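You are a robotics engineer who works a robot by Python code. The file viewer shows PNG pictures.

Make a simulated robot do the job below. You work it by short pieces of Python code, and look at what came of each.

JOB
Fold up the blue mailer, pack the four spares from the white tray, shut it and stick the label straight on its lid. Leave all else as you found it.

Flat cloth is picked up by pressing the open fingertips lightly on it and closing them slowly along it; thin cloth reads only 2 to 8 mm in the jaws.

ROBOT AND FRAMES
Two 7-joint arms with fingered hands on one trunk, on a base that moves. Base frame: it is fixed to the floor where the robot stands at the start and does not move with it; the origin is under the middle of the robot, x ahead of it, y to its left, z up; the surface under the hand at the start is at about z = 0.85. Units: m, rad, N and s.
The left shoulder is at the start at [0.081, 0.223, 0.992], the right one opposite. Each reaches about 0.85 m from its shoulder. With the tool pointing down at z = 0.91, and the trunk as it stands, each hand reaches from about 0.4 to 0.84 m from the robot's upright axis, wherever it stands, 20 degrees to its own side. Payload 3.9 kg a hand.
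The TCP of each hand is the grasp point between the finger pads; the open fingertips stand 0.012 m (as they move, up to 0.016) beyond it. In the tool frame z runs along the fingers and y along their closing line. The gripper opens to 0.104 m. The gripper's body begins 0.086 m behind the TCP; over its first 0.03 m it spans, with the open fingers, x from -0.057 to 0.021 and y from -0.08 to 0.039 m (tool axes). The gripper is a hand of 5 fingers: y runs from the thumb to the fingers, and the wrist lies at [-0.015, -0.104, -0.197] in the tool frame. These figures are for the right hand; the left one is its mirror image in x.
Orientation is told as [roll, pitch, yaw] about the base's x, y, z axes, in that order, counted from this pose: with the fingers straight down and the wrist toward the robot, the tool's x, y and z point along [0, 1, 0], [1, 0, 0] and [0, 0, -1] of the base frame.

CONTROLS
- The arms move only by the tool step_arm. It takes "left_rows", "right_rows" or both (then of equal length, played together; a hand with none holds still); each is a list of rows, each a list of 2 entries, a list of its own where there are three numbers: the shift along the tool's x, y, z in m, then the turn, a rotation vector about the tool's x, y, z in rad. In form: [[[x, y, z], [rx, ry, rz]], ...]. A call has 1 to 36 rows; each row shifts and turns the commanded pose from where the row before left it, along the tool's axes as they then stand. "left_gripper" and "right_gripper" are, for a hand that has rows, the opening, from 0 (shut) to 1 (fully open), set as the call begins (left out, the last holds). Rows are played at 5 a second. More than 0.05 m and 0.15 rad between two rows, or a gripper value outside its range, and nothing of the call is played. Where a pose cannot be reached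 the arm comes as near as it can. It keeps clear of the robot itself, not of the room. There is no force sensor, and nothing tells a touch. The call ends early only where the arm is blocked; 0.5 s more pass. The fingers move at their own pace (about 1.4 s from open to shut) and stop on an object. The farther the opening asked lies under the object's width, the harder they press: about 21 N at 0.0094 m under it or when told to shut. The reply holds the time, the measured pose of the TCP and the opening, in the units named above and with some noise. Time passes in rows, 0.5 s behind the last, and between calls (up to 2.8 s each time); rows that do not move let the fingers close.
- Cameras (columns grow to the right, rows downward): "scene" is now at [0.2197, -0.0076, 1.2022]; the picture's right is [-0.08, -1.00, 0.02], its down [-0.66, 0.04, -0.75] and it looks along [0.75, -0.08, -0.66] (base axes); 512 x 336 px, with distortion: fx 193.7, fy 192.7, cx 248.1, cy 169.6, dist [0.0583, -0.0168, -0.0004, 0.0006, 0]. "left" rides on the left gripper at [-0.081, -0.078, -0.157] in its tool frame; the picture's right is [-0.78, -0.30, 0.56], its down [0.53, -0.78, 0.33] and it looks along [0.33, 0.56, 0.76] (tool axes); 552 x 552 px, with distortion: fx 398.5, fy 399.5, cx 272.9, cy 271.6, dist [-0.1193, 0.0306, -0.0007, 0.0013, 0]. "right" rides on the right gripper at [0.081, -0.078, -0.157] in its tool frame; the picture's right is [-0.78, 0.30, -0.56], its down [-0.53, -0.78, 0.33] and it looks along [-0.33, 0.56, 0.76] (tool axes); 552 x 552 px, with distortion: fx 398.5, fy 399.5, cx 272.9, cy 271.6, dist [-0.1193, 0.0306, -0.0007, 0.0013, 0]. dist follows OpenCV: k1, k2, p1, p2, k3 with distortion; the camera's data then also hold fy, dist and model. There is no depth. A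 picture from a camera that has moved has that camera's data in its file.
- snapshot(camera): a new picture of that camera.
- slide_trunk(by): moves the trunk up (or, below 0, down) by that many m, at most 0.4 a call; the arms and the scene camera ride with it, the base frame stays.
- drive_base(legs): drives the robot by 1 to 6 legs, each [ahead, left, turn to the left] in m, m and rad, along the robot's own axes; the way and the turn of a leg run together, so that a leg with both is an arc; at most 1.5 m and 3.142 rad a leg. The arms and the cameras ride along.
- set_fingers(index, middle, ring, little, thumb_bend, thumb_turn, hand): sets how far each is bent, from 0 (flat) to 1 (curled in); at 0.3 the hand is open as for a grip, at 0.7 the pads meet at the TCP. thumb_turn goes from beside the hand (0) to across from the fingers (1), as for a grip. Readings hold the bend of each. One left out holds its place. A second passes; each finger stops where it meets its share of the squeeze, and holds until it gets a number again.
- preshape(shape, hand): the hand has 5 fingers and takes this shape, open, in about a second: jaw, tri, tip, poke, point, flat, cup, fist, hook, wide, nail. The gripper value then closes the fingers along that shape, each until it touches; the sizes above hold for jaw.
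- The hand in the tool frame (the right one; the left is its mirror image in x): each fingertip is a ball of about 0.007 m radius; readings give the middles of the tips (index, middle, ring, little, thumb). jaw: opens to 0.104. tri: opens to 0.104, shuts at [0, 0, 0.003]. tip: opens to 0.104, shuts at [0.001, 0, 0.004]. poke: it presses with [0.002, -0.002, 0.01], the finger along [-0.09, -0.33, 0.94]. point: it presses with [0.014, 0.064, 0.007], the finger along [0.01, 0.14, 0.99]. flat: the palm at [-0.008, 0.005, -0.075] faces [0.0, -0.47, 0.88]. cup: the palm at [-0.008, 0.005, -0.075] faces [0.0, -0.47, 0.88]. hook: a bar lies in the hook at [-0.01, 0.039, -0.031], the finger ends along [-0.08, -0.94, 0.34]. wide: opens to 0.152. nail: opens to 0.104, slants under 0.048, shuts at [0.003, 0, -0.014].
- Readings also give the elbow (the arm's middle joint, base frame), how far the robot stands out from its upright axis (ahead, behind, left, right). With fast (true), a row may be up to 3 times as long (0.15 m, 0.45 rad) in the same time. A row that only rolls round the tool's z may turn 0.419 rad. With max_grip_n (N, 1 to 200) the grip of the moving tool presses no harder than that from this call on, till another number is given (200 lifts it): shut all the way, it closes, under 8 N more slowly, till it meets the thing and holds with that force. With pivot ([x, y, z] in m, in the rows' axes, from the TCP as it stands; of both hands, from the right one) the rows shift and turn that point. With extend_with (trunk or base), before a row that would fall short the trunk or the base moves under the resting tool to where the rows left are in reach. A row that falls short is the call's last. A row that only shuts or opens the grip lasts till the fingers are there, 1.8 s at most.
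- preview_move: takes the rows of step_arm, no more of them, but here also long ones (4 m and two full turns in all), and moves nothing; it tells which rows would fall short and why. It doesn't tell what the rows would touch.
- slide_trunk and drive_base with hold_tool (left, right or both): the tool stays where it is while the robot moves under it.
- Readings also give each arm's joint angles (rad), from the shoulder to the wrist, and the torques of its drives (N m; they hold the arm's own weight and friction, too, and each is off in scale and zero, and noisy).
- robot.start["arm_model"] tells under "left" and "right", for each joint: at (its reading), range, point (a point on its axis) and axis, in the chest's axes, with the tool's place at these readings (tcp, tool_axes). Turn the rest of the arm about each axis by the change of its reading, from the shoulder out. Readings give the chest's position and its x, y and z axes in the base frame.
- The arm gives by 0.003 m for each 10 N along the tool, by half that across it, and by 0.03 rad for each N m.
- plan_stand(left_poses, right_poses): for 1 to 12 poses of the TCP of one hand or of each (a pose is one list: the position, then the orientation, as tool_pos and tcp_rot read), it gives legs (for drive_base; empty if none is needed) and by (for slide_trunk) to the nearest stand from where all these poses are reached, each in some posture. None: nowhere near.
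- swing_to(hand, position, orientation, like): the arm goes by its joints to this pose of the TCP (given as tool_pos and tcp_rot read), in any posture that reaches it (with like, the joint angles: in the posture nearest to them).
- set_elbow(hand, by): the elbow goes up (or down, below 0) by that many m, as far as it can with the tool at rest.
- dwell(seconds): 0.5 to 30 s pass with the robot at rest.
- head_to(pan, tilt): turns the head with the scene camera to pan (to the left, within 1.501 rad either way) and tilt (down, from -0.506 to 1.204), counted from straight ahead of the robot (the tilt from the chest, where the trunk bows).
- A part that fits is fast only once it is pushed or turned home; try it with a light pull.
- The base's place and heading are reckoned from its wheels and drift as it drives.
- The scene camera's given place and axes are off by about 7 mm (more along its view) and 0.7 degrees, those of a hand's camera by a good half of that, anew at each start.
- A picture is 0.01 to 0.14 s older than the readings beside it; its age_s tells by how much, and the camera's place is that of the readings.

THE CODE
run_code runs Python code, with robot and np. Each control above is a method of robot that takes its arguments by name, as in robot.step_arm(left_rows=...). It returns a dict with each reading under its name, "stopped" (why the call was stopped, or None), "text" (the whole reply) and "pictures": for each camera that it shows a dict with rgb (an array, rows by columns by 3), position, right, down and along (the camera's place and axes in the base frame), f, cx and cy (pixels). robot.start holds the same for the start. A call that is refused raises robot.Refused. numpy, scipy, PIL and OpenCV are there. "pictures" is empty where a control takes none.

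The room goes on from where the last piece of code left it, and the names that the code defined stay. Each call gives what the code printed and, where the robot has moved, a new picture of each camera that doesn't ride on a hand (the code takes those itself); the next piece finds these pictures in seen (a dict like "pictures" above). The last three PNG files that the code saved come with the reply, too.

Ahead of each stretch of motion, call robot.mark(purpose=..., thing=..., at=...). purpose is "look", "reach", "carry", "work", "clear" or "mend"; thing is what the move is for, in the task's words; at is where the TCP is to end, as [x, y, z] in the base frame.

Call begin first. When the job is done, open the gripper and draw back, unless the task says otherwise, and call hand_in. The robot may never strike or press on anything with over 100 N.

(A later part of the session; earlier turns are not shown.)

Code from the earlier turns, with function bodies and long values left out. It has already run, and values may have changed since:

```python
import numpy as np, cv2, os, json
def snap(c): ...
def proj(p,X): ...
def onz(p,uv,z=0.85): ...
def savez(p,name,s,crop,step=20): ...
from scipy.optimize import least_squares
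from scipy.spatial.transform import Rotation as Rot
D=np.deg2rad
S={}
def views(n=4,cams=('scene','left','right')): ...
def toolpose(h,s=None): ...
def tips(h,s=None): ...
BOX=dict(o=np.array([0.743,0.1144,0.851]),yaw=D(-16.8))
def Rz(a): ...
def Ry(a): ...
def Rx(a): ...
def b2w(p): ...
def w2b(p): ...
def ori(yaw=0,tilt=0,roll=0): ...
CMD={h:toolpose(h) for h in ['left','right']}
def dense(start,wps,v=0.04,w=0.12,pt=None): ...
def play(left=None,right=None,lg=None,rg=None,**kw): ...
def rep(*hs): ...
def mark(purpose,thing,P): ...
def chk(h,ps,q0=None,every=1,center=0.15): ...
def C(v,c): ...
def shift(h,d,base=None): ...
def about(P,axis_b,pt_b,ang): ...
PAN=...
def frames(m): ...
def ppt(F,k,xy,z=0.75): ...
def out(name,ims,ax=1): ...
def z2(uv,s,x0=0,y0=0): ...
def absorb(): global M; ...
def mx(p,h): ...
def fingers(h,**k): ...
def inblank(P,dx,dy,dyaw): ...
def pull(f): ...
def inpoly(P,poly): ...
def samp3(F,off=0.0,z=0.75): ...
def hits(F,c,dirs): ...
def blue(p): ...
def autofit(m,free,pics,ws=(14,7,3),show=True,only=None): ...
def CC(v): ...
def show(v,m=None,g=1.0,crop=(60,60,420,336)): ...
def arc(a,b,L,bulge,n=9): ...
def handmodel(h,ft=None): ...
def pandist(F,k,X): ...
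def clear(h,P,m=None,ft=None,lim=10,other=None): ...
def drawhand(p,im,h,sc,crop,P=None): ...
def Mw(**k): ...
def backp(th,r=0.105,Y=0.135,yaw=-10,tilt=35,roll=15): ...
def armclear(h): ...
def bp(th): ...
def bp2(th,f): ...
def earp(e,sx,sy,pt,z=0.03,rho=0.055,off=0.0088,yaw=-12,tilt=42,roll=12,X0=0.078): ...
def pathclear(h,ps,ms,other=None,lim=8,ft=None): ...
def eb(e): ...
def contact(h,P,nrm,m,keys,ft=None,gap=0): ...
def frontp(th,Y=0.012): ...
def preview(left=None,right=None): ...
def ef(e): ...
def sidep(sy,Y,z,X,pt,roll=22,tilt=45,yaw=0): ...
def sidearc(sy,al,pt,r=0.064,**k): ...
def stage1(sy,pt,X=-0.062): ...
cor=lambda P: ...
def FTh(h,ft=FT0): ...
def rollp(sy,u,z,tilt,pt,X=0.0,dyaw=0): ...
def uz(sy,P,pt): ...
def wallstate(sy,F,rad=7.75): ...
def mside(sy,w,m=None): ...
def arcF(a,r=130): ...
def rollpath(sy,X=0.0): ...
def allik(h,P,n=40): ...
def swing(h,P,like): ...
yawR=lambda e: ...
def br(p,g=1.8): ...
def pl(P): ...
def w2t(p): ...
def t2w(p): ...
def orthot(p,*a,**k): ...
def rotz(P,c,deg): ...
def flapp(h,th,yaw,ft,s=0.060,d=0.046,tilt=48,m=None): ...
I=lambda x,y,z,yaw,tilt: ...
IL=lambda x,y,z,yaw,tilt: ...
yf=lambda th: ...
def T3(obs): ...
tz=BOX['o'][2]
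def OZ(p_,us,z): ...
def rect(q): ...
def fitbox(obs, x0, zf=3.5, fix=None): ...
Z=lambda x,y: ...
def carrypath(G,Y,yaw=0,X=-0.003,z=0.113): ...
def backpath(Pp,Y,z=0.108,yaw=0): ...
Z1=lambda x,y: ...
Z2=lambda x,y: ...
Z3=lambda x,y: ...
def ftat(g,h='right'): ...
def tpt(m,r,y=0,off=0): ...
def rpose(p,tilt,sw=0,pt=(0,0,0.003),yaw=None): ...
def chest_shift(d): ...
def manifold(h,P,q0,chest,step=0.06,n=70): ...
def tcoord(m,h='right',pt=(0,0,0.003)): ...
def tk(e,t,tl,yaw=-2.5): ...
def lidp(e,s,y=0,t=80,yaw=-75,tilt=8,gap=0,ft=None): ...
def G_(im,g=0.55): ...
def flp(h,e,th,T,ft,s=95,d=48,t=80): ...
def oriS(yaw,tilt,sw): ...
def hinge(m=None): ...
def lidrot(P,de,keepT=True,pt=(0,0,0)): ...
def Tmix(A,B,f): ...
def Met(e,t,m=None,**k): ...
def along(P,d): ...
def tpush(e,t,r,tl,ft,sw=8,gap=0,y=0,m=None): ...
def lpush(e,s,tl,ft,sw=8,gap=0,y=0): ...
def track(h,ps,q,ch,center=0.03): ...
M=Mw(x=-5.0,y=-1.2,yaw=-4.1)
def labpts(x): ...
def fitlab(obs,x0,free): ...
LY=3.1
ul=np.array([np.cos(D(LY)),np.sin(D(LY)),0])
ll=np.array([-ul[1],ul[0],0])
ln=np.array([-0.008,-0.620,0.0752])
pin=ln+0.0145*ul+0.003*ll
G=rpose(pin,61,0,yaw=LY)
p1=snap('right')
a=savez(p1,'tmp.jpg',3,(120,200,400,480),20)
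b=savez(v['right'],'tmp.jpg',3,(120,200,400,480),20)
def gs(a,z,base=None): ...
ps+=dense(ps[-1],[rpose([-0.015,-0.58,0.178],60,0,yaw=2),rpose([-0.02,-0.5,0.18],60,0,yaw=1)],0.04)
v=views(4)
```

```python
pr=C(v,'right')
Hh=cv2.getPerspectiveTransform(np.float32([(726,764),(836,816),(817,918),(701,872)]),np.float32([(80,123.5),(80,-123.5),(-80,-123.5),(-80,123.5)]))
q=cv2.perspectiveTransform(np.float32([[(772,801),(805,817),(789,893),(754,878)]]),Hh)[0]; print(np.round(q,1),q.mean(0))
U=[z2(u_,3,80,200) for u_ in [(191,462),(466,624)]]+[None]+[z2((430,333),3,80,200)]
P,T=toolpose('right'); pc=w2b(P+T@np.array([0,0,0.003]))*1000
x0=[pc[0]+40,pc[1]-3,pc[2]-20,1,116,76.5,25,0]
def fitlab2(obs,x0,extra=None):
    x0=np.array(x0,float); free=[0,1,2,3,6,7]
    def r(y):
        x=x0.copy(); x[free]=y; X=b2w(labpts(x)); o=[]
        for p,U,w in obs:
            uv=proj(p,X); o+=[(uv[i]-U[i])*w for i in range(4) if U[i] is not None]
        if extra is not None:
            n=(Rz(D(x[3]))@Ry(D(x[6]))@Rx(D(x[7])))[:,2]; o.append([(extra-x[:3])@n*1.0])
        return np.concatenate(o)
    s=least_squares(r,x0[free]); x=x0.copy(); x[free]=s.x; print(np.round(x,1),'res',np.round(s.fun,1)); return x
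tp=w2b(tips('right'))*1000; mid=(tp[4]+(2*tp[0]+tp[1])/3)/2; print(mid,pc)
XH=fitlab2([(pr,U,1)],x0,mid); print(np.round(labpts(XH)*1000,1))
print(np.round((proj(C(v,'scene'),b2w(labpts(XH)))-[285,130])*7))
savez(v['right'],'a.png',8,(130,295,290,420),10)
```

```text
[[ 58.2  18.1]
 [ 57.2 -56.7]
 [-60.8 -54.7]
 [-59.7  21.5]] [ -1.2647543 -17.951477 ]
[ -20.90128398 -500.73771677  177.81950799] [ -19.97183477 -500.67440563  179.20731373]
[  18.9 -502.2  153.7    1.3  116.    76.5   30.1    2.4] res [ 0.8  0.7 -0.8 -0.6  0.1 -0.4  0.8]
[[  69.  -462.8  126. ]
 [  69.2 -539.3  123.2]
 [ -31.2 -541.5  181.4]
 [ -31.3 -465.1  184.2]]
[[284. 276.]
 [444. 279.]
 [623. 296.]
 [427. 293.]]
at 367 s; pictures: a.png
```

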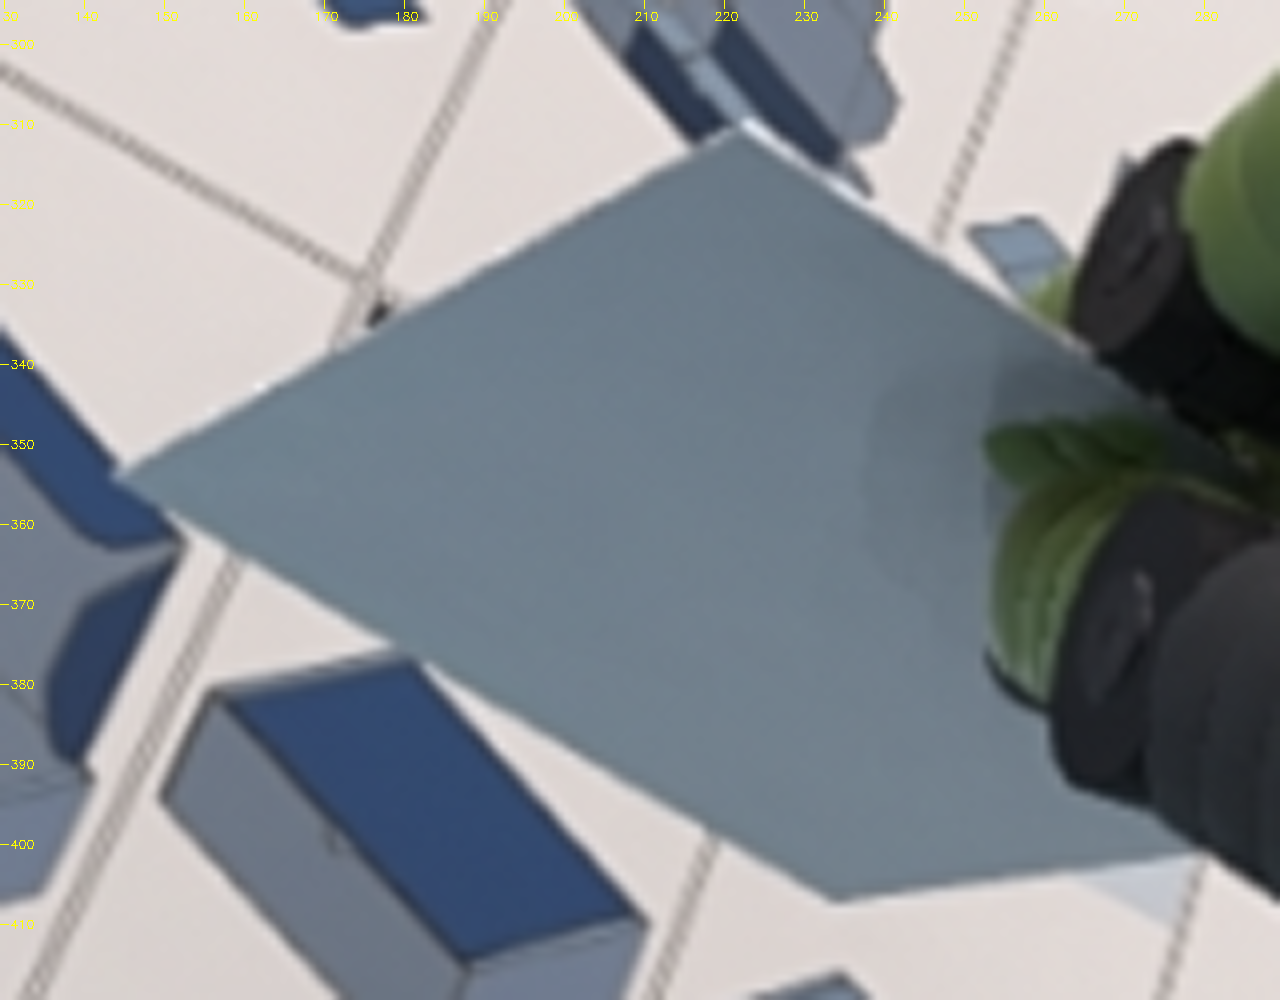

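```python
def labR(x): return Rz(D(x[3]))@Ry(D(x[6]))@Rx(D(x[7]))
def fitlab3(obs,x0,extra=None,free=(0,1,2,3,6,7),we=1.0):
    # obs: (pic,{corner:uv},[(edge i->i+1,uv)],w)
    x0=np.array(x0,float); free=list(free)
    def r(y):
        x=x0.copy(); x[free]=y; Xb=labpts(x); o=[]
        for p,Cn,E,w in obs:
            uv=proj(p,b2w(Xb))
            for i,u_ in Cn.items(): o+=list((uv[i]-u_)*w)
            for i,u_ in E:
                ln_=proj(p,b2w(np.linspace(Xb[i],Xb[(i+1)%4],40))); j=min(np.linalg.norm(ln_-u_,axis=1).argmin(),38); t=ln_[j+1]-ln_[j]; t/=np.linalg.norm(t)
                o.append(w*(t[0]*(u_[1]-ln_[j][1])-t[1]*(u_[0]-ln_[j][0])))
        if extra is not None: o.append((extra-x[:3])@labR(x)[:,2]*we)
        return np.array(o)
    s=least_squares(r,x0[free],diff_step=1e-3,x_scale=1.0); x=x0.copy(); x[free]=s.x; print(np.round(x,1),'res',np.round(s.fun,1)); return x
zz=lambda u_: np.array(z2(u_,8,130,295))
XH[4],XH[5]=117,76
XH=fitlab3([(pr,{0:zz((110,477)),1:zz((838,903)),3:zz((740,130))},[(2,zz((1085,355))),(1,zz((1200,853))),(0,zz((420,660))),(3,zz((440,294)))],1)],XH,mid,we=0.5)
def lab_world(x): return b2w(np.array(x[:3])/1000),Rz(BOX['yaw'])@labR(x)
def inhand(x):
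    P,T=toolpose('right'); c,R=lab_world(x); return T.T@(c-P),T.T@R
LH=inhand(XH); print(np.round(LH[0]*1000,1),np.round(LH[1],3))
TGT=np.array([-0.5,-18.0])
def labtarget(slope,lift=0.0):
    Z=Rz(D(M['yaw'])); R=Z@Ry(D(slope)); far=Z@np.array([TGT[0]+58.5,TGT[1],0])+[M['x'],M['y'],77.7+lift*1000]
    c=far-R@np.array([58.5,0,0]); return b2w(c/1000),Rz(BOX['yaw'])@R
def handfor(slope,lift=0.0):
    c,R=labtarget(slope,lift); T=R@LH[1].T; return c-T@LH[0],T
HP=handfor(30,0.012); print(np.round(w2b(HP[0])*1000,1),np.round(HP[1].T@Rz(BOX['yaw']),2))
FLn=np.array(S['left_fingertips'])
def lpin(slope,d=0.010,gap=0,yaw=-68,tilt=8,sw=0,y=0):
    c,R=labtarget(slope); T=ori(yaw,tilt,0)@Ry(D(sw)); p=c+R@np.array([0.0585-d,y,0.0068+gap]); return p-T@FLn[0],T
HLp=shift('left',[0.006,0.005,0.04],lpin(14))
rp=dense(CMD['right'],[(b2w([-0.03,-0.3,0.175]),Tmix(CMD['right'][1],HP[1],0.5)),shift('right',[0,-0.08,0.012],HP),HP],0.048)
lp=dense(CMD['left'],[(b2w([0.03,0.07,0.16]),HLp[1]),HLp],0.02)
print(len(rp),len(lp),np.round(w2b(HLp[0])*1000)); lp+=[lp[-1]]*(len(rp)-len(lp))
print(pathclear('right',rp,M,lim=25,other={i:P for i,P in enumerate(lp)})); chk('right',rp,every=3,center=0.02); chk('left',[HLp,lpin(14)]); preview(left=lp,right=rp)
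```

```text
[  16.8 -501.3  153.7    0.9  117.    76.    29.7    2.2] res [ 0.5  0.3 -0.4 -0.3  0.1 -0.4  0.1  0.1 -0.1  0.2  1.1]
[-1.4 -3.8 47.6] [[-0.004  0.999 -0.038]
 [ 0.003  0.038  0.999]
 [ 1.     0.004 -0.003]]
[-38.  -15.5 146.1] [[ 0.05  1.   -0.03]
 [ 0.5   0.    0.86]
 [ 0.86 -0.06 -0.5 ]]
12 10 [ 56. -13. 131.]
{'other': (63, 11, 'other index-camera')}
0 [ 1.99  1.32 -2.13  2.26 -0.4  -1.03  1.93] e 0.0000 m 0.25 elbow [-0.43 -0.71  0.26] wrist [-0.25 -0.48  0.19]
3 [ 1.74  0.93 -1.87  2.29 -0.29 -1.46  1.78] e 0.0000 m 0.22 elbow [-0.32 -0.64  0.25] wrist [-0.25 -0.35  0.18]
6 [ 1.57  0.51 -1.69  2.14 -0.28 -1.74  1.62] e 0.0000 m 0.27 elbow [-0.24 -0.53  0.21] wrist [-0.26 -0.23  0.18]
9 [ 1.44  0.1  -1.58  1.83 -0.37 -1.81  1.48] e 0.0000 m 0.19 elbow [-0.22 -0.4   0.16] wrist [-0.26 -0.1   0.17]
11 [ 1.36 -0.14 -1.54  1.54 -0.46 -1.75  1.45] e 0.0000 m 0.26 elbow [-0.24 -0.32  0.14] wrist [-0.26 -0.02  0.16]
0 [ 1.63  0.45 -1.14  0.86  1.86 -1.32 -0.87] e 0.0000 m 0.69 elbow [-0.26  0.19  0.24] wrist [0.02 0.11 0.31]
1 [ 1.52  0.47 -1.07  0.94  1.78 -1.28 -0.86] e 0.0000 m 0.72 elbow [-0.27  0.19  0.2 ] wrist [0.01 0.11 0.27]
every row is in reach
at 367 s; pictures: scene
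```

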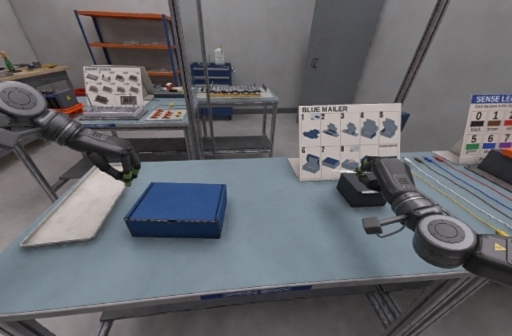

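```python
HLp=(b2w([0.072,0.012,0.132]),HLp[1])
lp=dense(CMD['left'],[(b2w([0.035,0.075,0.16]),HLp[1]),HLp],0.018); lp+=[lp[-1]]*(len(rp)-len(lp))
mark('carry','label',handfor(30))
play(left=lp,right=rp)
rep()
v=views(5)
def labnow():
    P,T=toolpose('right'); c=P+T@LH[0]; R=Rz(BOX['yaw']).T@T@LH[1]; a=Rot.from_matrix(R).as_euler('ZYX',degrees=True)
    return np.array([*(w2b(c)*1000),a[0],117,76,a[1],a[2]])
XN=labnow(); print(np.round(XN,1))
m=autofit(M,['x','y','yaw'],CC(v),ws=(10,5,3))
def ov(v,x,m,s=2,cams=('left','right')):
    ims=[]
    for c in cams:
        p=C(v,c); im=cv2.resize(G_(p['rgb'],0.8),None,fx=s,fy=s,interpolation=cv2.INTER_CUBIC); Xb=labpts(x); F=frames(m)
        for poly,col in ((Xb,(255,0,0)),(ppt(F,'lid',PAN['lid'][3],0),(255,255,0))):
            for i in range(4):
                for u_ in proj(p,b2w(np.linspace(poly[i],poly[(i+1)%4],25))): cv2.circle(im,tuple(int(round((a+0.5)*s-0.5)) for a in u_),1,col,-1)
        ims.append(im)
    return ims
a,b=ov(v,XN,m); out('a.png',a); out('b.png',b); savez(v['scene'],'c.png',6,(100,140,270,270),10)
```

```text
left err [ 1.   0.6 -1. ] [-0.13 -0.05 -0.32] tcp [ 73.   12.6 131. ] w 0.0 bend [0.71, 0.71, 0.71, 0.71, 0.74, 1.0]
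   tips [[66.5, 7.5, 127.2], [84.9, 14.9, 128.0], [99.2, 19.6, 131.3], [113.7, 25.7, 143.3], [75.2, 12.7, 131.1]]
   q [1.674, 0.414, -1.25, 0.681, 1.976, -1.332, -1.012] tq [15.36, 0.56, 5.82, 1.31, 0.84, 0.24, -0.01]
right err [ 2.1 -0.8 -0.7] [ 0.13 -0.04 -0.04] tcp [-35.9 -16.4 145.4] w 0.0001 bend [0.69, 0.71, 0.71, 0.71, 0.7, 1.0]
   tips [[-30.1, -11.2, 145.2], [-32.0, -27.9, 147.3], [-35.7, -43.2, 149.1], [-46.8, -58.4, 154.0], [-37.3, -16.5, 137.5]]
   q [1.541, -0.138, -1.747, 1.557, -0.216, -1.827, 1.676] tq [13.93, -0.47, 6.9, -0.67, -1.37, -0.1, -0.39]
[  3.2 -20.5 118.3  -4.1 117.   76.   30.    0.2]
{'x': -6.5, 'y': -0.9, 'yaw': -4.4} n [132, 144, 270] med 0.93
at 371 s; pictures: scene, a.png, b.png, c.png
```

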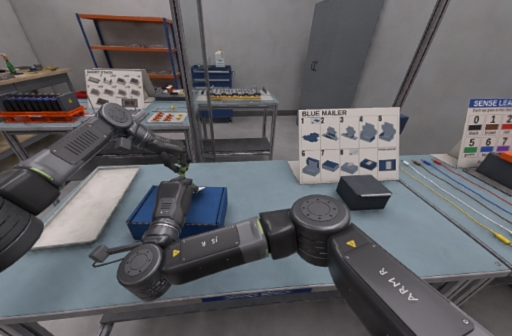

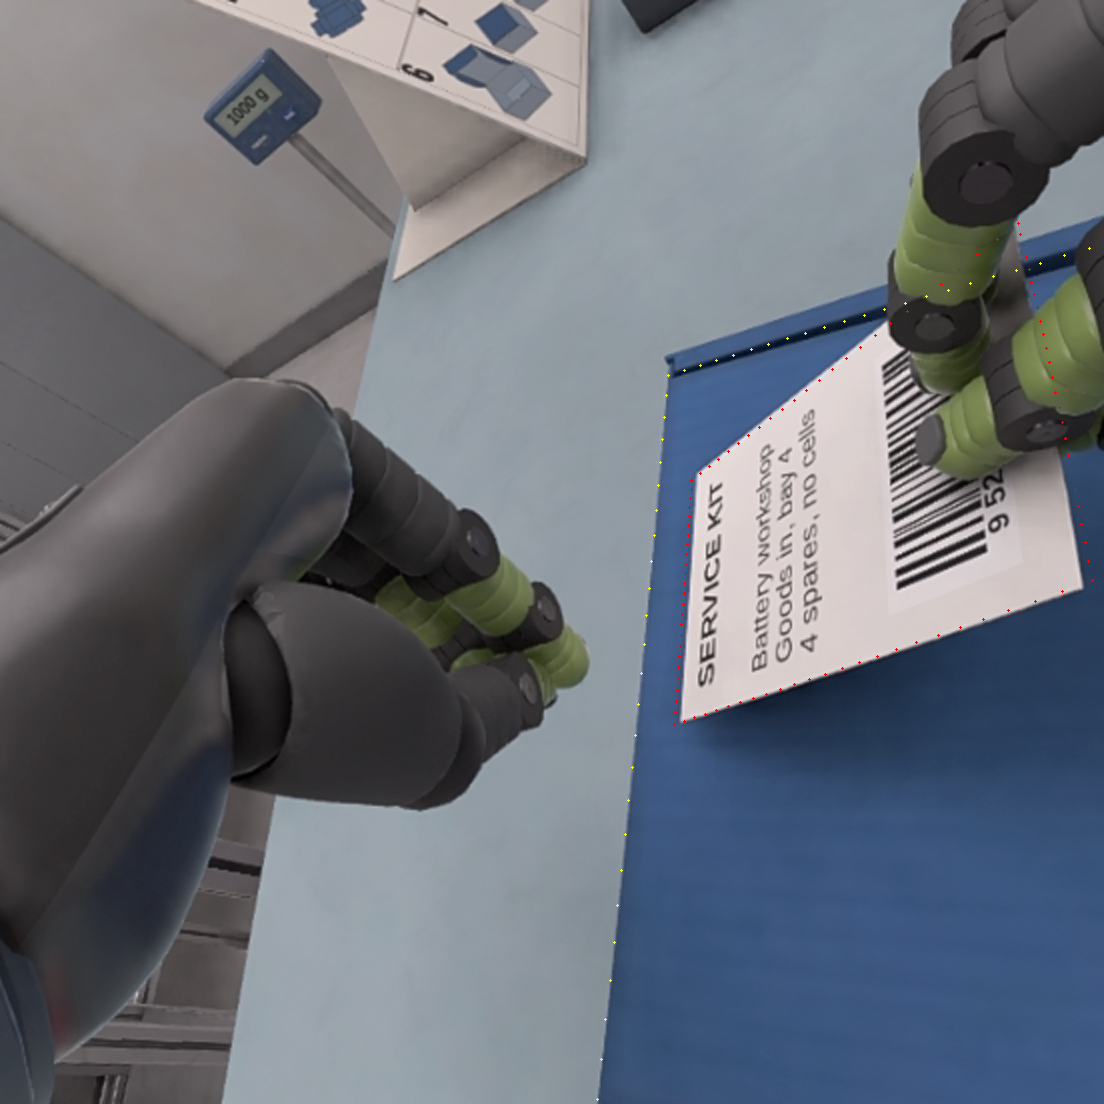

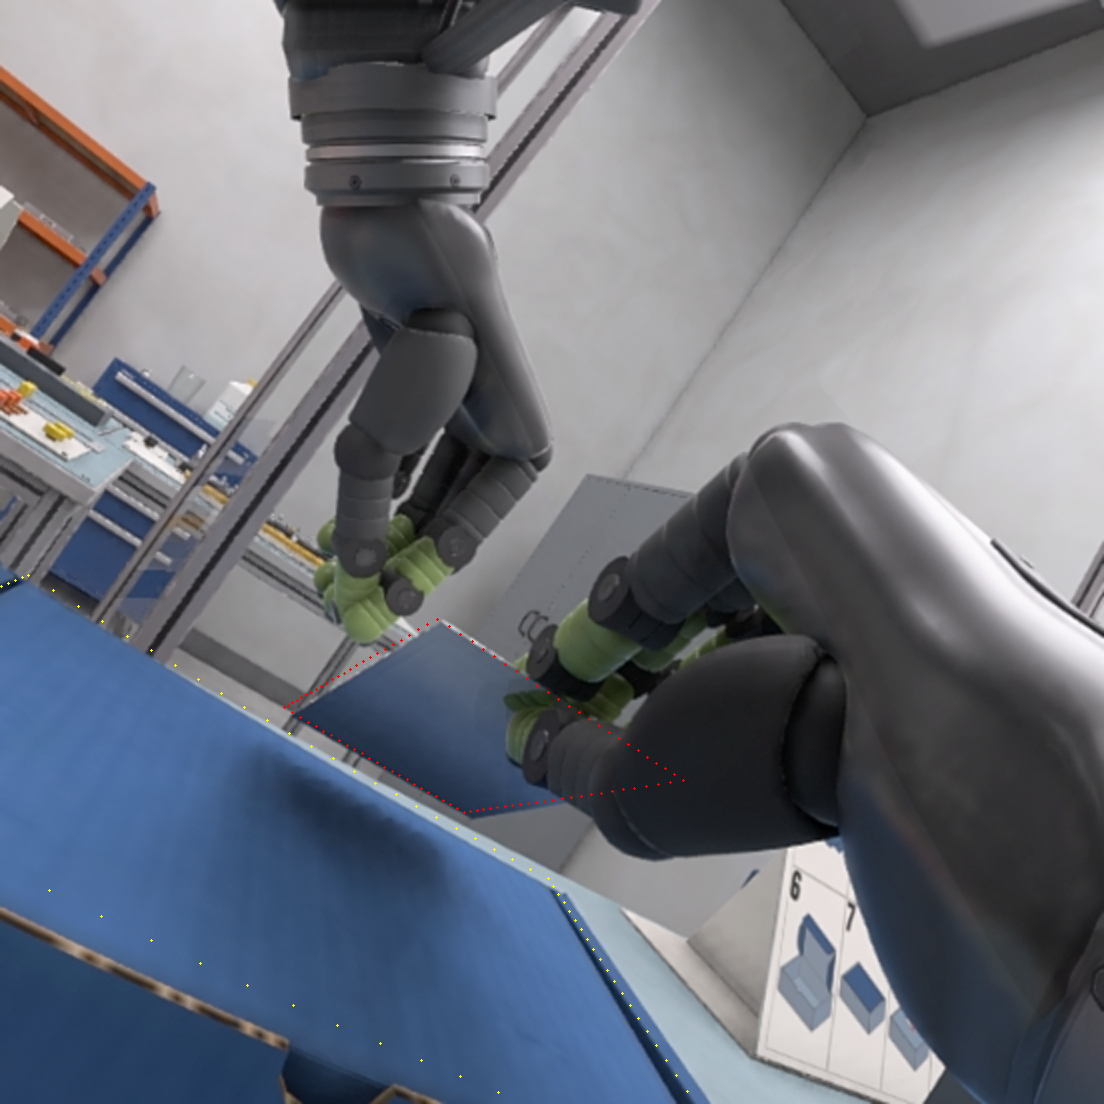

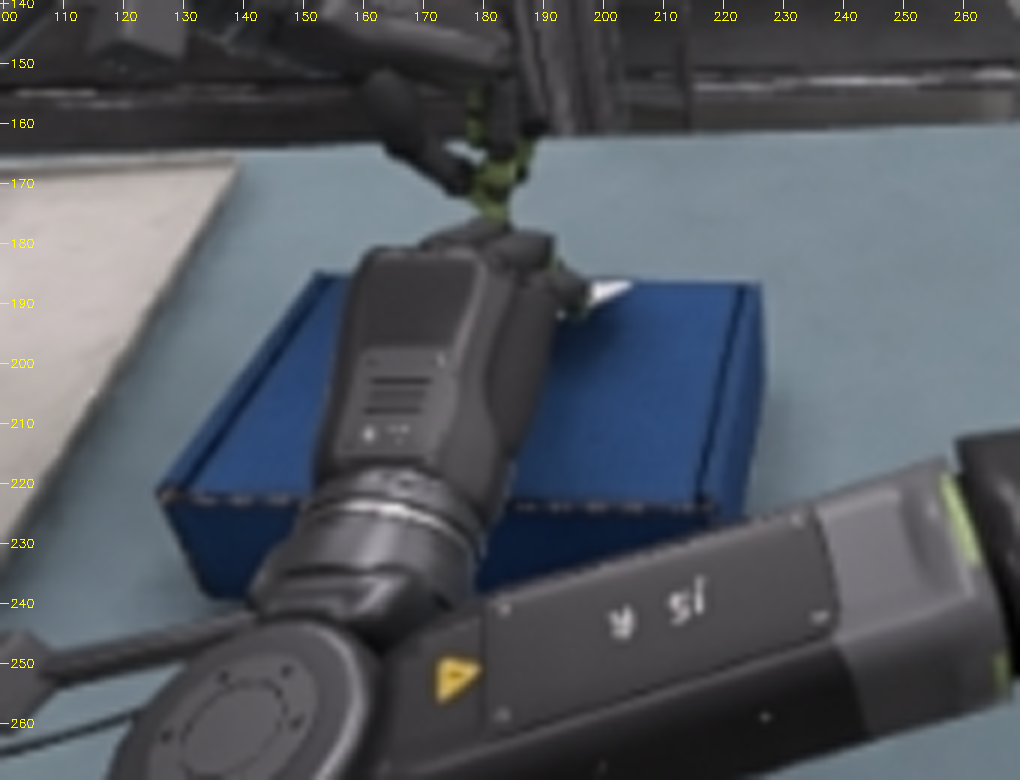

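```python
pl,pr=C(v,'left'),C(v,'right')
def edgepts(p,a,b,ch,w=4,n=25,sgn=1):
    a,b=np.array(a,float),np.array(b,float); t=(b-a)/np.linalg.norm(b-a); nn=np.array([-t[1],t[0]]); s=np.arange(-w,w+0.01,0.1); o=[]
    img=ch(p['rgb'].astype(np.float32))
    for f in np.linspace(0.05,0.95,n):
        g=(a+(b-a)*f+np.outer(s,nn)).astype(np.float32); pr_=cv2.remap(img,g[None,:,0],g[None,:,1],cv2.INTER_CUBIC)[0]
        d=np.abs(np.gradient(cv2.GaussianBlur(pr_[None],(0,0),4)[0])); j=d[5:-5].argmax()+5; o.append(g[j])
    return np.array(o)
red=lambda im: im[...,0]
def lineyaw(p,U,z):
    c=np.array([w2b(onz(p,u_.astype(float),tz+z))[:2] for u_ in U])*1000; cc=c-c.mean(0); d=np.linalg.svd(cc)[2][0]; res=cc@[-d[1],d[0]]
    k=np.abs(res)<2.5*np.median(np.abs(res))+0.05; cc=c[k]-c[k].mean(0); d=np.linalg.svd(cc)[2][0]
    return round((np.rad2deg(np.arctan2(d[1],d[0]))+45)%90-45,2),np.round(c[k].mean(0),1),round(float(res.std()),2)
h=lambda u_: np.array(z2(u_,2,0,0))
print('lid hinge',lineyaw(pl,edgepts(pl,h((667,385)),h((599,1090)),red),0.0765))
print('box right outer',lineyaw(pl,edgepts(pl,h((675,358)),h((880,290)),red),0.0765))
E=[]
for i,(a,b) in {0:((680,722),(697,474)),1:((697,474),(880,326)),2:((1062,460),(1083,589)),3:((1083,589),(680,722))}.items():
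    E+=[(i,u_) for u_ in edgepts(pl,h(a),h(b),red,n=6)]
XN2=fitlab3([(pl,{},E,1),(pr,{1:h((472,819)),3:h((443,624)),0:h((292,713))},[],0.7)],XN,free=(0,1,2,3,4,5,6,7)); print(np.round(labpts(XN2)*1000,1))
```

```text
lid hinge (np.float64(-4.3), array([75.6,  6.9]), 0.09)
box right outer (np.float64(-4.47), array([  24.6, -127. ]), 0.09)
[  2.8 -21.6 117.7  -4.5 114.2  77.9  30.4  -0.2] res [ 0.1 -0.3 -0.1 -0.3 -0.1 -0.2  0.4  0.2  0.1  0.1 -0.  -0.2  0.2  0.
  0.2  0.1  0.2  0.1 -0.7 -0.8 -0.5 -0.5 -0.4 -0.2 -0.5 -0.4 -3.5 -0.7
 -2.4 -0.6]
[[ 54.9  13.3  88.7]
 [ 49.  -64.3  88.9]
 [-49.3 -56.6 146.7]
 [-43.3  21.1 146.4]]
at 371 s; pictures: none, as the robot has not moved
```

```python
M=Mw(x=-5.8,y=-1.0,yaw=-4.35)
R0c=CMD['right']; far0=np.array([0.052,-0.0255,0.0888]); far1=np.array([0.052,-0.0255,0.0765])
Rt=shift('right',[0,0.0005,-0.0125],R0c); ax=Rz(D(-4.35))[:,1]
def arcpose(sl):
    pt=np.array([0,0,0.003]); p=Rt[0]+Rt[1]@pt; Q=about((p,Rt[1]),ax,far1,-(30.3-sl)); T=about(Rt,ax,far1,-(30.3-sl)*0.1)[1]; return Q[0]-T@pt,T
rp=[shift('right',[0,0,-0.007],R0c),shift('right',[0,0.0005,-0.011],R0c),Rt]+[arcpose(s) for s in (27,23.5,20,17,14.5,13)]
print([np.round(w2b(P[0])*1000,1).tolist() for P in rp])
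ux=Rz(D(-4.35))[:,0]
def lpin(sl,d=0.010,gap=0,y=0):
    R=Rz(D(-4.35))@Ry(D(sl)); T=ori(-68,8,0)@Ry(D(-4)); p=b2w(far1+R@np.array([-d,y,0.0068+gap])); return p-T@FLn[0],T
LP=lpin(13,gap=0.006)
lp=[CMD['left']]*2+dense(CMD['left'],[shift('left',[0.004,0.004,0.016],LP),LP],0.009)
print(len(rp),len(lp),np.round(w2b(LP[0])*1000,1),clear('right',rp[-1],M,lim=20,other=LP),clear('left',lpin(0),M,lim=6)); preview(left=lp,right=rp)
mark('carry','label',rp[-1])
play(left=lp,right=rp)
rep()
v=views(4)
a=savez(v['left'],'tmp.jpg',2.5,(230,120,552,440),20); b=savez(v['right'],'tmp.jpg',2.5,(60,200,382,520),20); out('a.png',[a,G_(b,0.75)])
```

```text
[[-38.0, -15.5, 139.1], [-38.0, -15.0, 135.1], [-38.0, -15.0, 133.6], [-41.1, -14.8, 128.4], [-44.0, -14.6, 122.7], [-46.6, -14.4, 116.9], [-48.5, -14.2, 111.8], [-49.8, -14.1, 107.4], [-50.6, -14.1, 104.8]]
9 9 [ 51.9 -19.8  94.5] {'thumb:lid': 10, 'thumb:tuck': 10, 'thumb:F': 11, 'thumbtip:lid': 13, 'other indextip-thumb': 74} {'middletip:lid': -1, 'indextip:lid': 0, 'ringtip:B': 1, 'thumbtip:lid': 1, 'ringtip:lid': 1}
every row is in reach
left err [ 1.7  2.5 -1.1] [ 0.09 -0.13  0.16] tcp [ 53.6 -17.3  93.4] w 0.0 bend [0.71, 0.71, 0.71, 0.71, 0.74, 1.0]
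   tips [[46.9, -22.5, 90.1], [65.4, -15.1, 89.6], [79.8, -10.4, 91.9], [95.0, -4.1, 102.9], [55.8, -17.2, 93.4]]
   q [1.588, 0.44, -1.255, 0.831, 1.97, -1.265, -0.909] tq [15.1, 1.19, 7.15, 1.48, 0.73, 0.34, 0.08]
right err [ 0.5 -0.4 -1.3] [-0.01  0.14 -0.19] tcp [-50.1 -14.4 103.5] w 0.0001 bend [0.68, 0.71, 0.71, 0.71, 0.7, 1.0]
   tips [[-44.3, -9.3, 103.4], [-46.3, -26.0, 105.5], [-50.8, -42.0, 107.1], [-61.3, -56.4, 112.0], [-51.2, -14.6, 95.6]]
   q [1.264, -0.133, -1.635, 1.52, -0.552, -1.772, 1.536] tq [13.2, -3.16, 5.81, 1.32, -1.17, -0.01, -0.38]
at 373 s; pictures: scene, a.png
```

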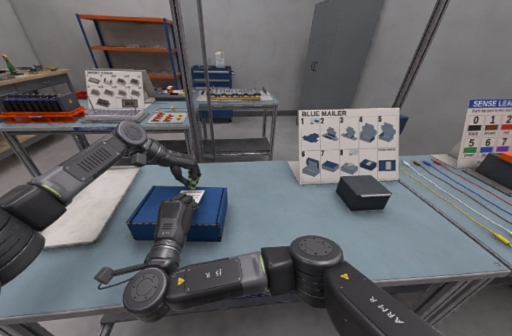

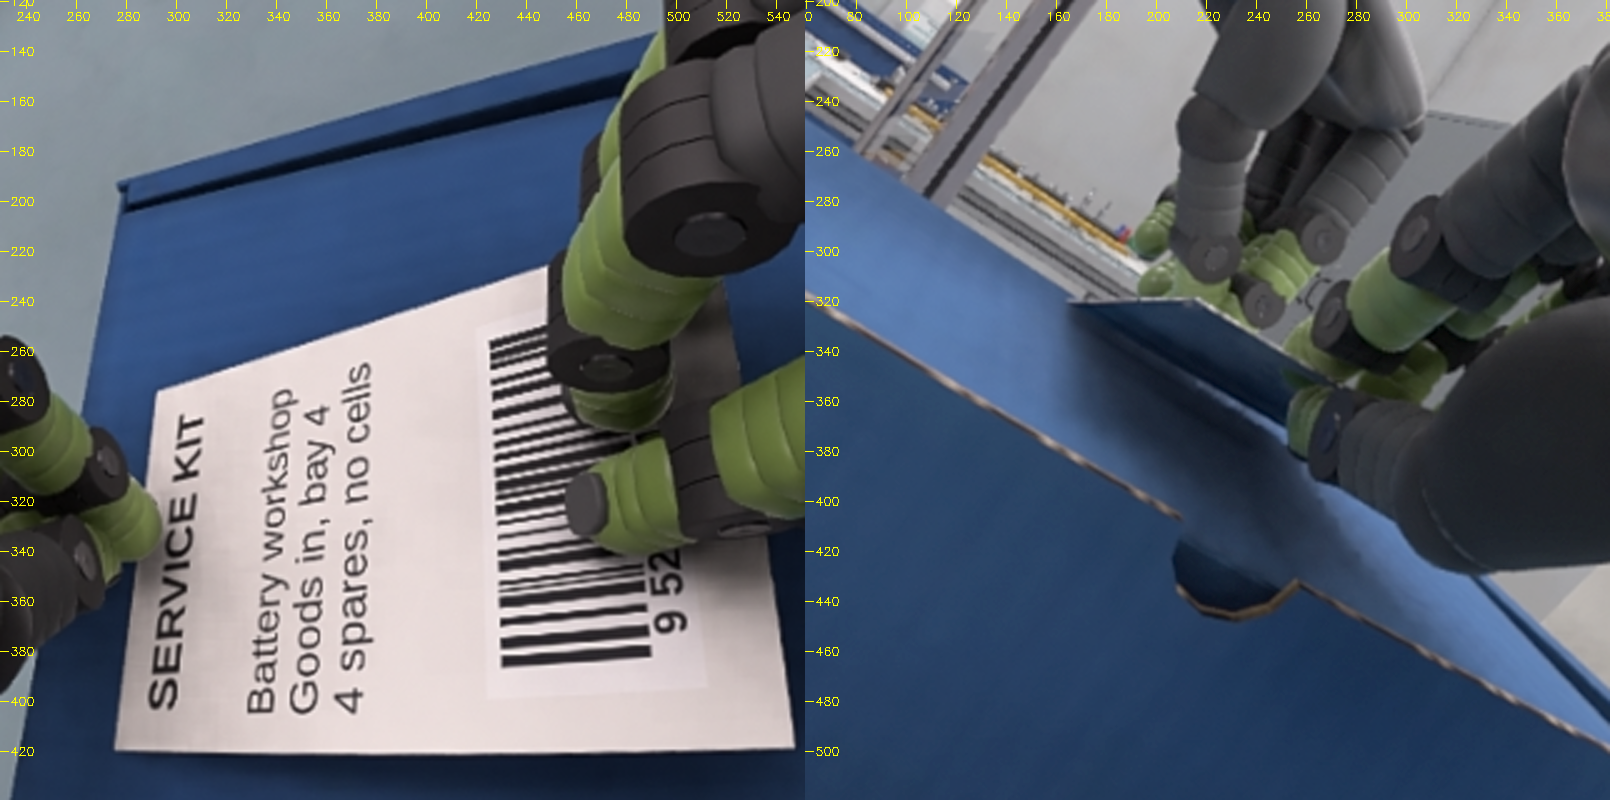

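```python
pl=C(v,'left'); h=lambda u_: np.array(z2(u_,2.5,230,120))
print('lid hinge',lineyaw(pl,edgepts(pl,h((122,215)),h((84,410)),red),0.0765),lineyaw(pl,edgepts(pl,h((35,665)),h((12,795)),red),0.0765))
Uh=np.r_[edgepts(pl,h((122,215)),h((84,410)),red),edgepts(pl,h((35,665)),h((12,795)),red)]; print(lineyaw(pl,Uh,0.0765))
print('right outer',lineyaw(pl,edgepts(pl,h((130,178)),h((650,34)),red),0.0765))
Uf=np.r_[edgepts(pl,h((157,392)),h((147,470)),red),edgepts(pl,h((133,590)),h((114,750)),red)]; print('label far',lineyaw(pl,Uf,0.077))
E=[(0,u_) for u_ in Uf[::8]]
for i,(a,b) in {1:((157,392),(545,266)),2:((768,550),(794,748)),3:((794,748),(114,750))}.items(): E+=[(i,u_) for u_ in edgepts(pl,h(a),h(b),red,n=6)]
XN3=fitlab3([(pl,{},E,1)],[-4,-21,90,-4.4,115,77,13,0]); print(np.round(labpts(XN3)*1000,1))
```

```text
lid hinge (np.float64(-4.26), array([ 68.3, -89.9]), 0.1) (np.float64(-4.25), array([75.8, 10.6]), 0.08)
(np.float64(-4.28), array([ 72.2, -38.6]), 0.09)
right outer (np.float64(-4.34), array([  -5.2, -125.5]), 0.08)
label far (np.float64(-2.47), array([ 51.3, -26.5]), 0.06)
[ -3.9 -19.5  88.7  -4.2 115.   77.   12.7  -2. ] res [ 0.1 -0.1 -0.1 -0.  -0.  -0.1  0.1  0.3  0.1  0.1 -0.  -0.1 -0.1  0.2
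 -0.  -0.1 -0.2 -0.2  0.2  0.  -0.3  0.1  0.   0.1  0.3]
[[ 54.5  14.7  74.8]
 [ 49.5 -62.1  77.5]
 [-62.4 -53.8 102.7]
 [-57.4  23.  100. ]]
at 373 s; pictures: none, as the robot has not moved
```

```python
far1=np.array([0.052,-0.0240,0.0762])
def lpin(sl,d=0.010,gap=0,y=0):
    R=Rz(D(-4.3))@Ry(D(sl)); T=ori(-68,8,0)@Ry(D(3)); p=b2w(far1+R@np.array([-d,y,0.0068+gap])+[-0.0012,-0.002,0.001]); return p-T@FLn[0],T
print(clear('left',lpin(0,0.012),M,lim=6))
lp=[lpin(12.7,0.012,0.004),lpin(12.7,0.012,0.001),lpin(12.7,0.012,-0.0015)]
mark('work','label',lp[-1])
t0=S['left_joint torques']
play(left=lp)
rep(); print(t0)
v=views(3)
a=savez(v['left'],'tmp.jpg',2.5,(230,120,552,440),20); b=savez(v['right'],'tmp.jpg',2.5,(60,200,382,520),20); out('a.png',[a,G_(b,0.75)])
```

```text
{'indextip:lid': 1, 'middletip:lid': 2, 'thumbtip:lid': 3}
left err [1.4 1.4 0.8] [-0.23 -0.25 -0.01] tcp [ 47.9 -18.7  90. ] w 0.0 bend [0.71, 0.71, 0.71, 0.71, 0.74, 1.0]
   tips [[42.7, -22.8, 86.3], [60.0, -16.2, 87.7], [74.0, -11.4, 91.7], [87.7, -5.3, 104.6], [50.1, -18.6, 90.2]]
   q [1.592, 0.543, -1.316, 1.058, 1.923, -1.11, -0.845] tq [11.55, 1.26, 5.5, 1.39, 0.56, -0.14, 0.03]
right err [ 0.5 -0.  -0.4] [ 0.07  0.2  -0.1 ] tcp [-50.1 -14.1 104.4] w 0.0001 bend [0.68, 0.71, 0.71, 0.71, 0.7, 1.0]
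   tips [[-44.3, -9.0, 104.3], [-46.2, -25.6, 106.4], [-51.1, -41.7, 108.7], [-61.2, -56.1, 112.9], [-51.2, -14.3, 96.5]]
   q [1.269, -0.133, -1.632, 1.527, -0.55, -1.773, 1.532] tq [13.7, -3.35, 6.73, -0.31, -1.29, -0.11, -0.34]
[15.1, 1.19, 7.15, 1.48, 0.73, 0.34, 0.08]
at 374 s; pictures: scene, a.png
```

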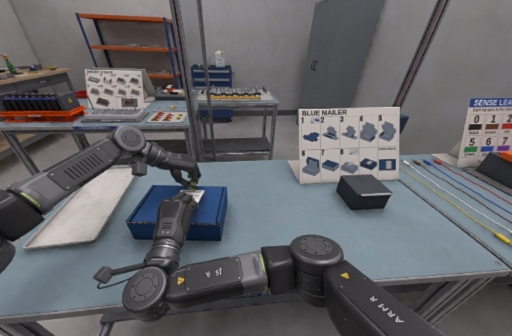

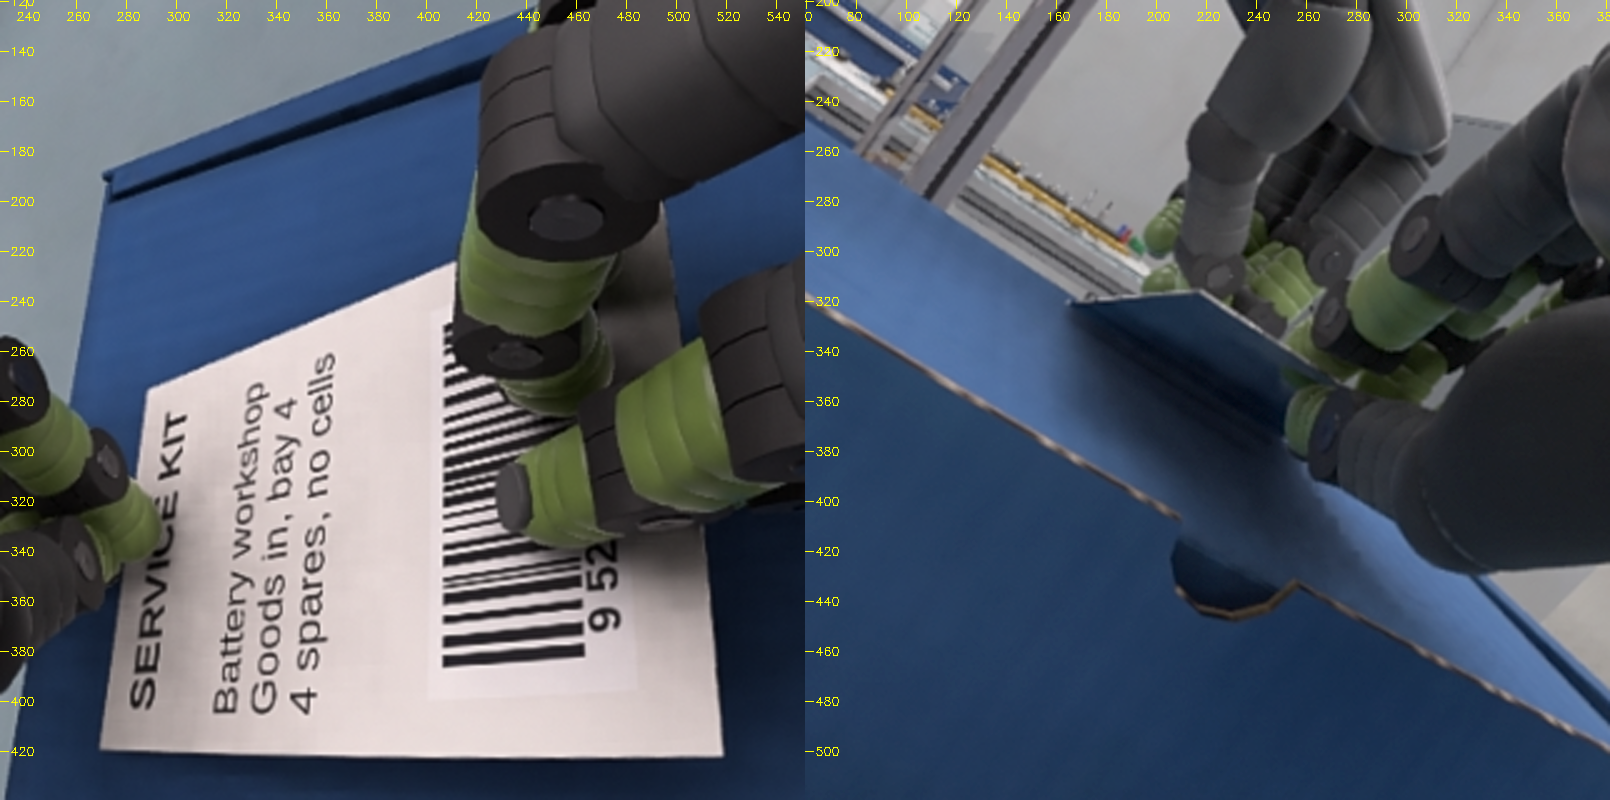

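```python
R0c=CMD['right']; L0=CMD['left']
def rs_(a,z): return shift('right',-a*ux+[0,0,z],R0c)
mark('clear','label',rs_(0.045,0.005))
play(right=[rs_(0,-0.001),rs_(0,-0.002),rs_(0,-0.003)],left=[L0,shift('left',[0,0,-0.0005],L0)],rg=0.08)
rep('right')
rp=[rs_(a,z) for a,z in [(0.005,-0.0035),(0.010,-0.004),(0.015,-0.004),(0.020,-0.004),(0.027,-0.003),(0.036,0.0),(0.045,0.006)]]
lp=[shift('left',[0,0,-z],L0) for z in (0.0006,0.0008,0.0012,0.0018,0.0024,0.0026,0.0026)]
print(pathclear('right',rp,M,lim=12))
play(right=rp,left=lp)
rep()
v=views(4)
a=savez(v['left'],'tmp.jpg',2.5,(230,120,552,440),20); b=savez(v['right'],'tmp.jpg',2.5,(60,200,382,520),20); out('a.png',[a,G_(b,0.75)])
```

```text
right err [ 2.6 -1.3 -2. ] [-0.04  0.2  -0.07] tcp [-48.  -15.4  99.8] w 0.0089 bend [0.65, 0.68, 0.68, 0.67, 0.65, 1.0]
   tips [[-38.2, -9.9, 108.1], [-40.2, -26.9, 107.1], [-44.2, -43.9, 110.8], [-54.3, -57.0, 117.9], [-52.7, -15.5, 84.7]]
   q [1.213, -0.129, -1.59, 1.518, -0.611, -1.74, 1.496] tq [13.24, -3.98, 6.67, 1.92, -1.49, -0.06, -0.41]
{'thumb:F': (-1, 2), 'thumb:lid': (0, 0), 'thumb:tuck': (0, 0), 'thumbtip:lid': (2, 0), 'thumbtip:tuck': (3, 3), 'thumbtip:F': (5, 4)}
left err [0.8 0.3 1.6] [-0.35 -0.12 -0.04] tcp [ 47.3 -19.8  88.2] w 0.0 bend [0.71, 0.71, 0.71, 0.71, 0.74, 1.0]
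   tips [[40.9, -23.7, 84.2], [59.4, -17.3, 85.8], [73.4, -12.5, 89.9], [87.2, -6.4, 102.7], [49.5, -19.7, 88.4]]
   q [1.583, 0.539, -1.314, 1.051, 1.925, -1.108, -0.855] tq [12.78, 0.19, 6.44, 0.82, 0.06, 0.17, -0.04]
right err [ 0.5 -1.  -1.4] [-0.04  0.2  -0.07] tcp [-95.  -11.6 109.4] w 0.01 bend [0.66, 0.67, 0.67, 0.67, 0.65, 1.0]
   tips [[-85.8, -5.5, 117.3], [-87.2, -22.3, 117.9], [-90.6, -40.0, 120.5], [-101.2, -53.3, 127.5], [-98.3, -11.4, 97.7]]
   q [1.131, -0.155, -1.557, 1.63, -0.717, -1.822, 1.374] tq [12.64, -4.97, 6.24, 1.96, -1.38, 0.04, -0.5]
at 377 s; pictures: scene, a.png
```

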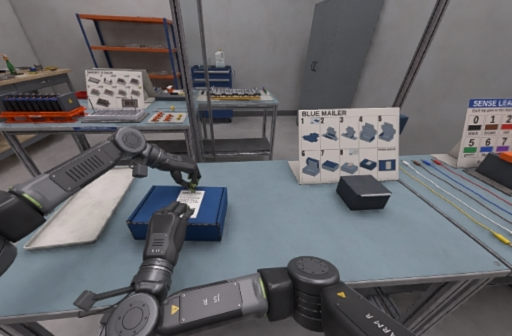

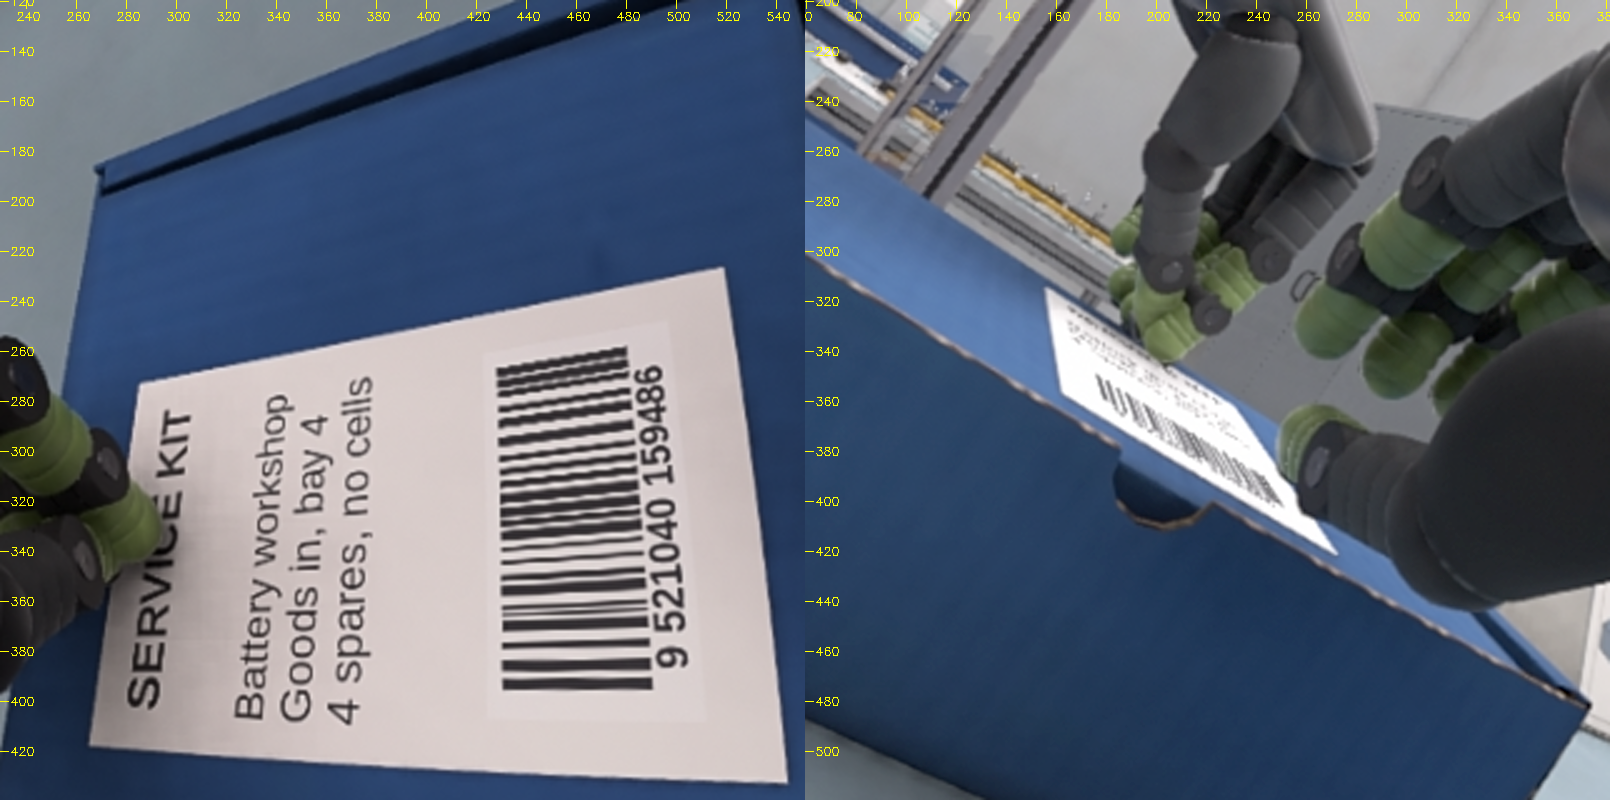

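```python
pl=C(v,'left'); h=lambda u_: np.array(z2(u_,2.5,230,120))
Uh=np.r_[edgepts(pl,h((98,198)),h((62,395)),red),edgepts(pl,h((15,675)),h((2,750)),red)]; print('hinge',lineyaw(pl,Uh,0.077))
print('right outer',lineyaw(pl,edgepts(pl,h((110,160)),h((520,2)),red),0.077))
E=[(0,u_) for u_ in np.r_[edgepts(pl,h((139,385)),h((128,465)),red,n=3),edgepts(pl,h((110,600)),h((90,744)),red,n=4)]]
for i,(a,b) in {1:((139,384),(724,266)),2:((724,266),(788,782)),3:((788,782),(90,744))}.items(): E+=[(i,u_) for u_ in edgepts(pl,h(a),h(b),red,n=7)]
XF=fitlab3([(pl,{},E,1)],[-5,-20,77,-4.4,116,77,0,0],free=(0,1,3,4,5,6,7)); print(np.round(labpts(XF)*1000,1))
print('in box',np.round(Rz(D(4.3))[:2,:2]@(XF[:2]-[M['x'],M['y']]),1))
```

```text
hinge (np.float64(-4.19), array([ 71.3, -41.5]), 0.23)
right outer (np.float64(-4.38), array([   5.3, -124.5]), 0.07)
[-7.900e+00 -1.610e+01  7.700e+01 -4.400e+00  1.122e+02  7.490e+01
 -1.600e+00 -1.000e-01] res [ 0.2  0.1 -0.3 -0.1  0.1  0.  -0.   0.   0.  -0.  -0.   0.   0.  -0.
  0.1  0.   0.  -0.  -0.1 -0.   0.1  0.1  0.  -0.1 -0.1  0.  -0.1  0.2]
[[ 51.   16.9  78.5]
 [ 45.2 -57.8  78.6]
 [-66.7 -49.1  75.5]
 [-60.9  25.6  75.4]]
in box [ -0.9 -15.2]
at 377 s; pictures: none, as the robot has not moved
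```

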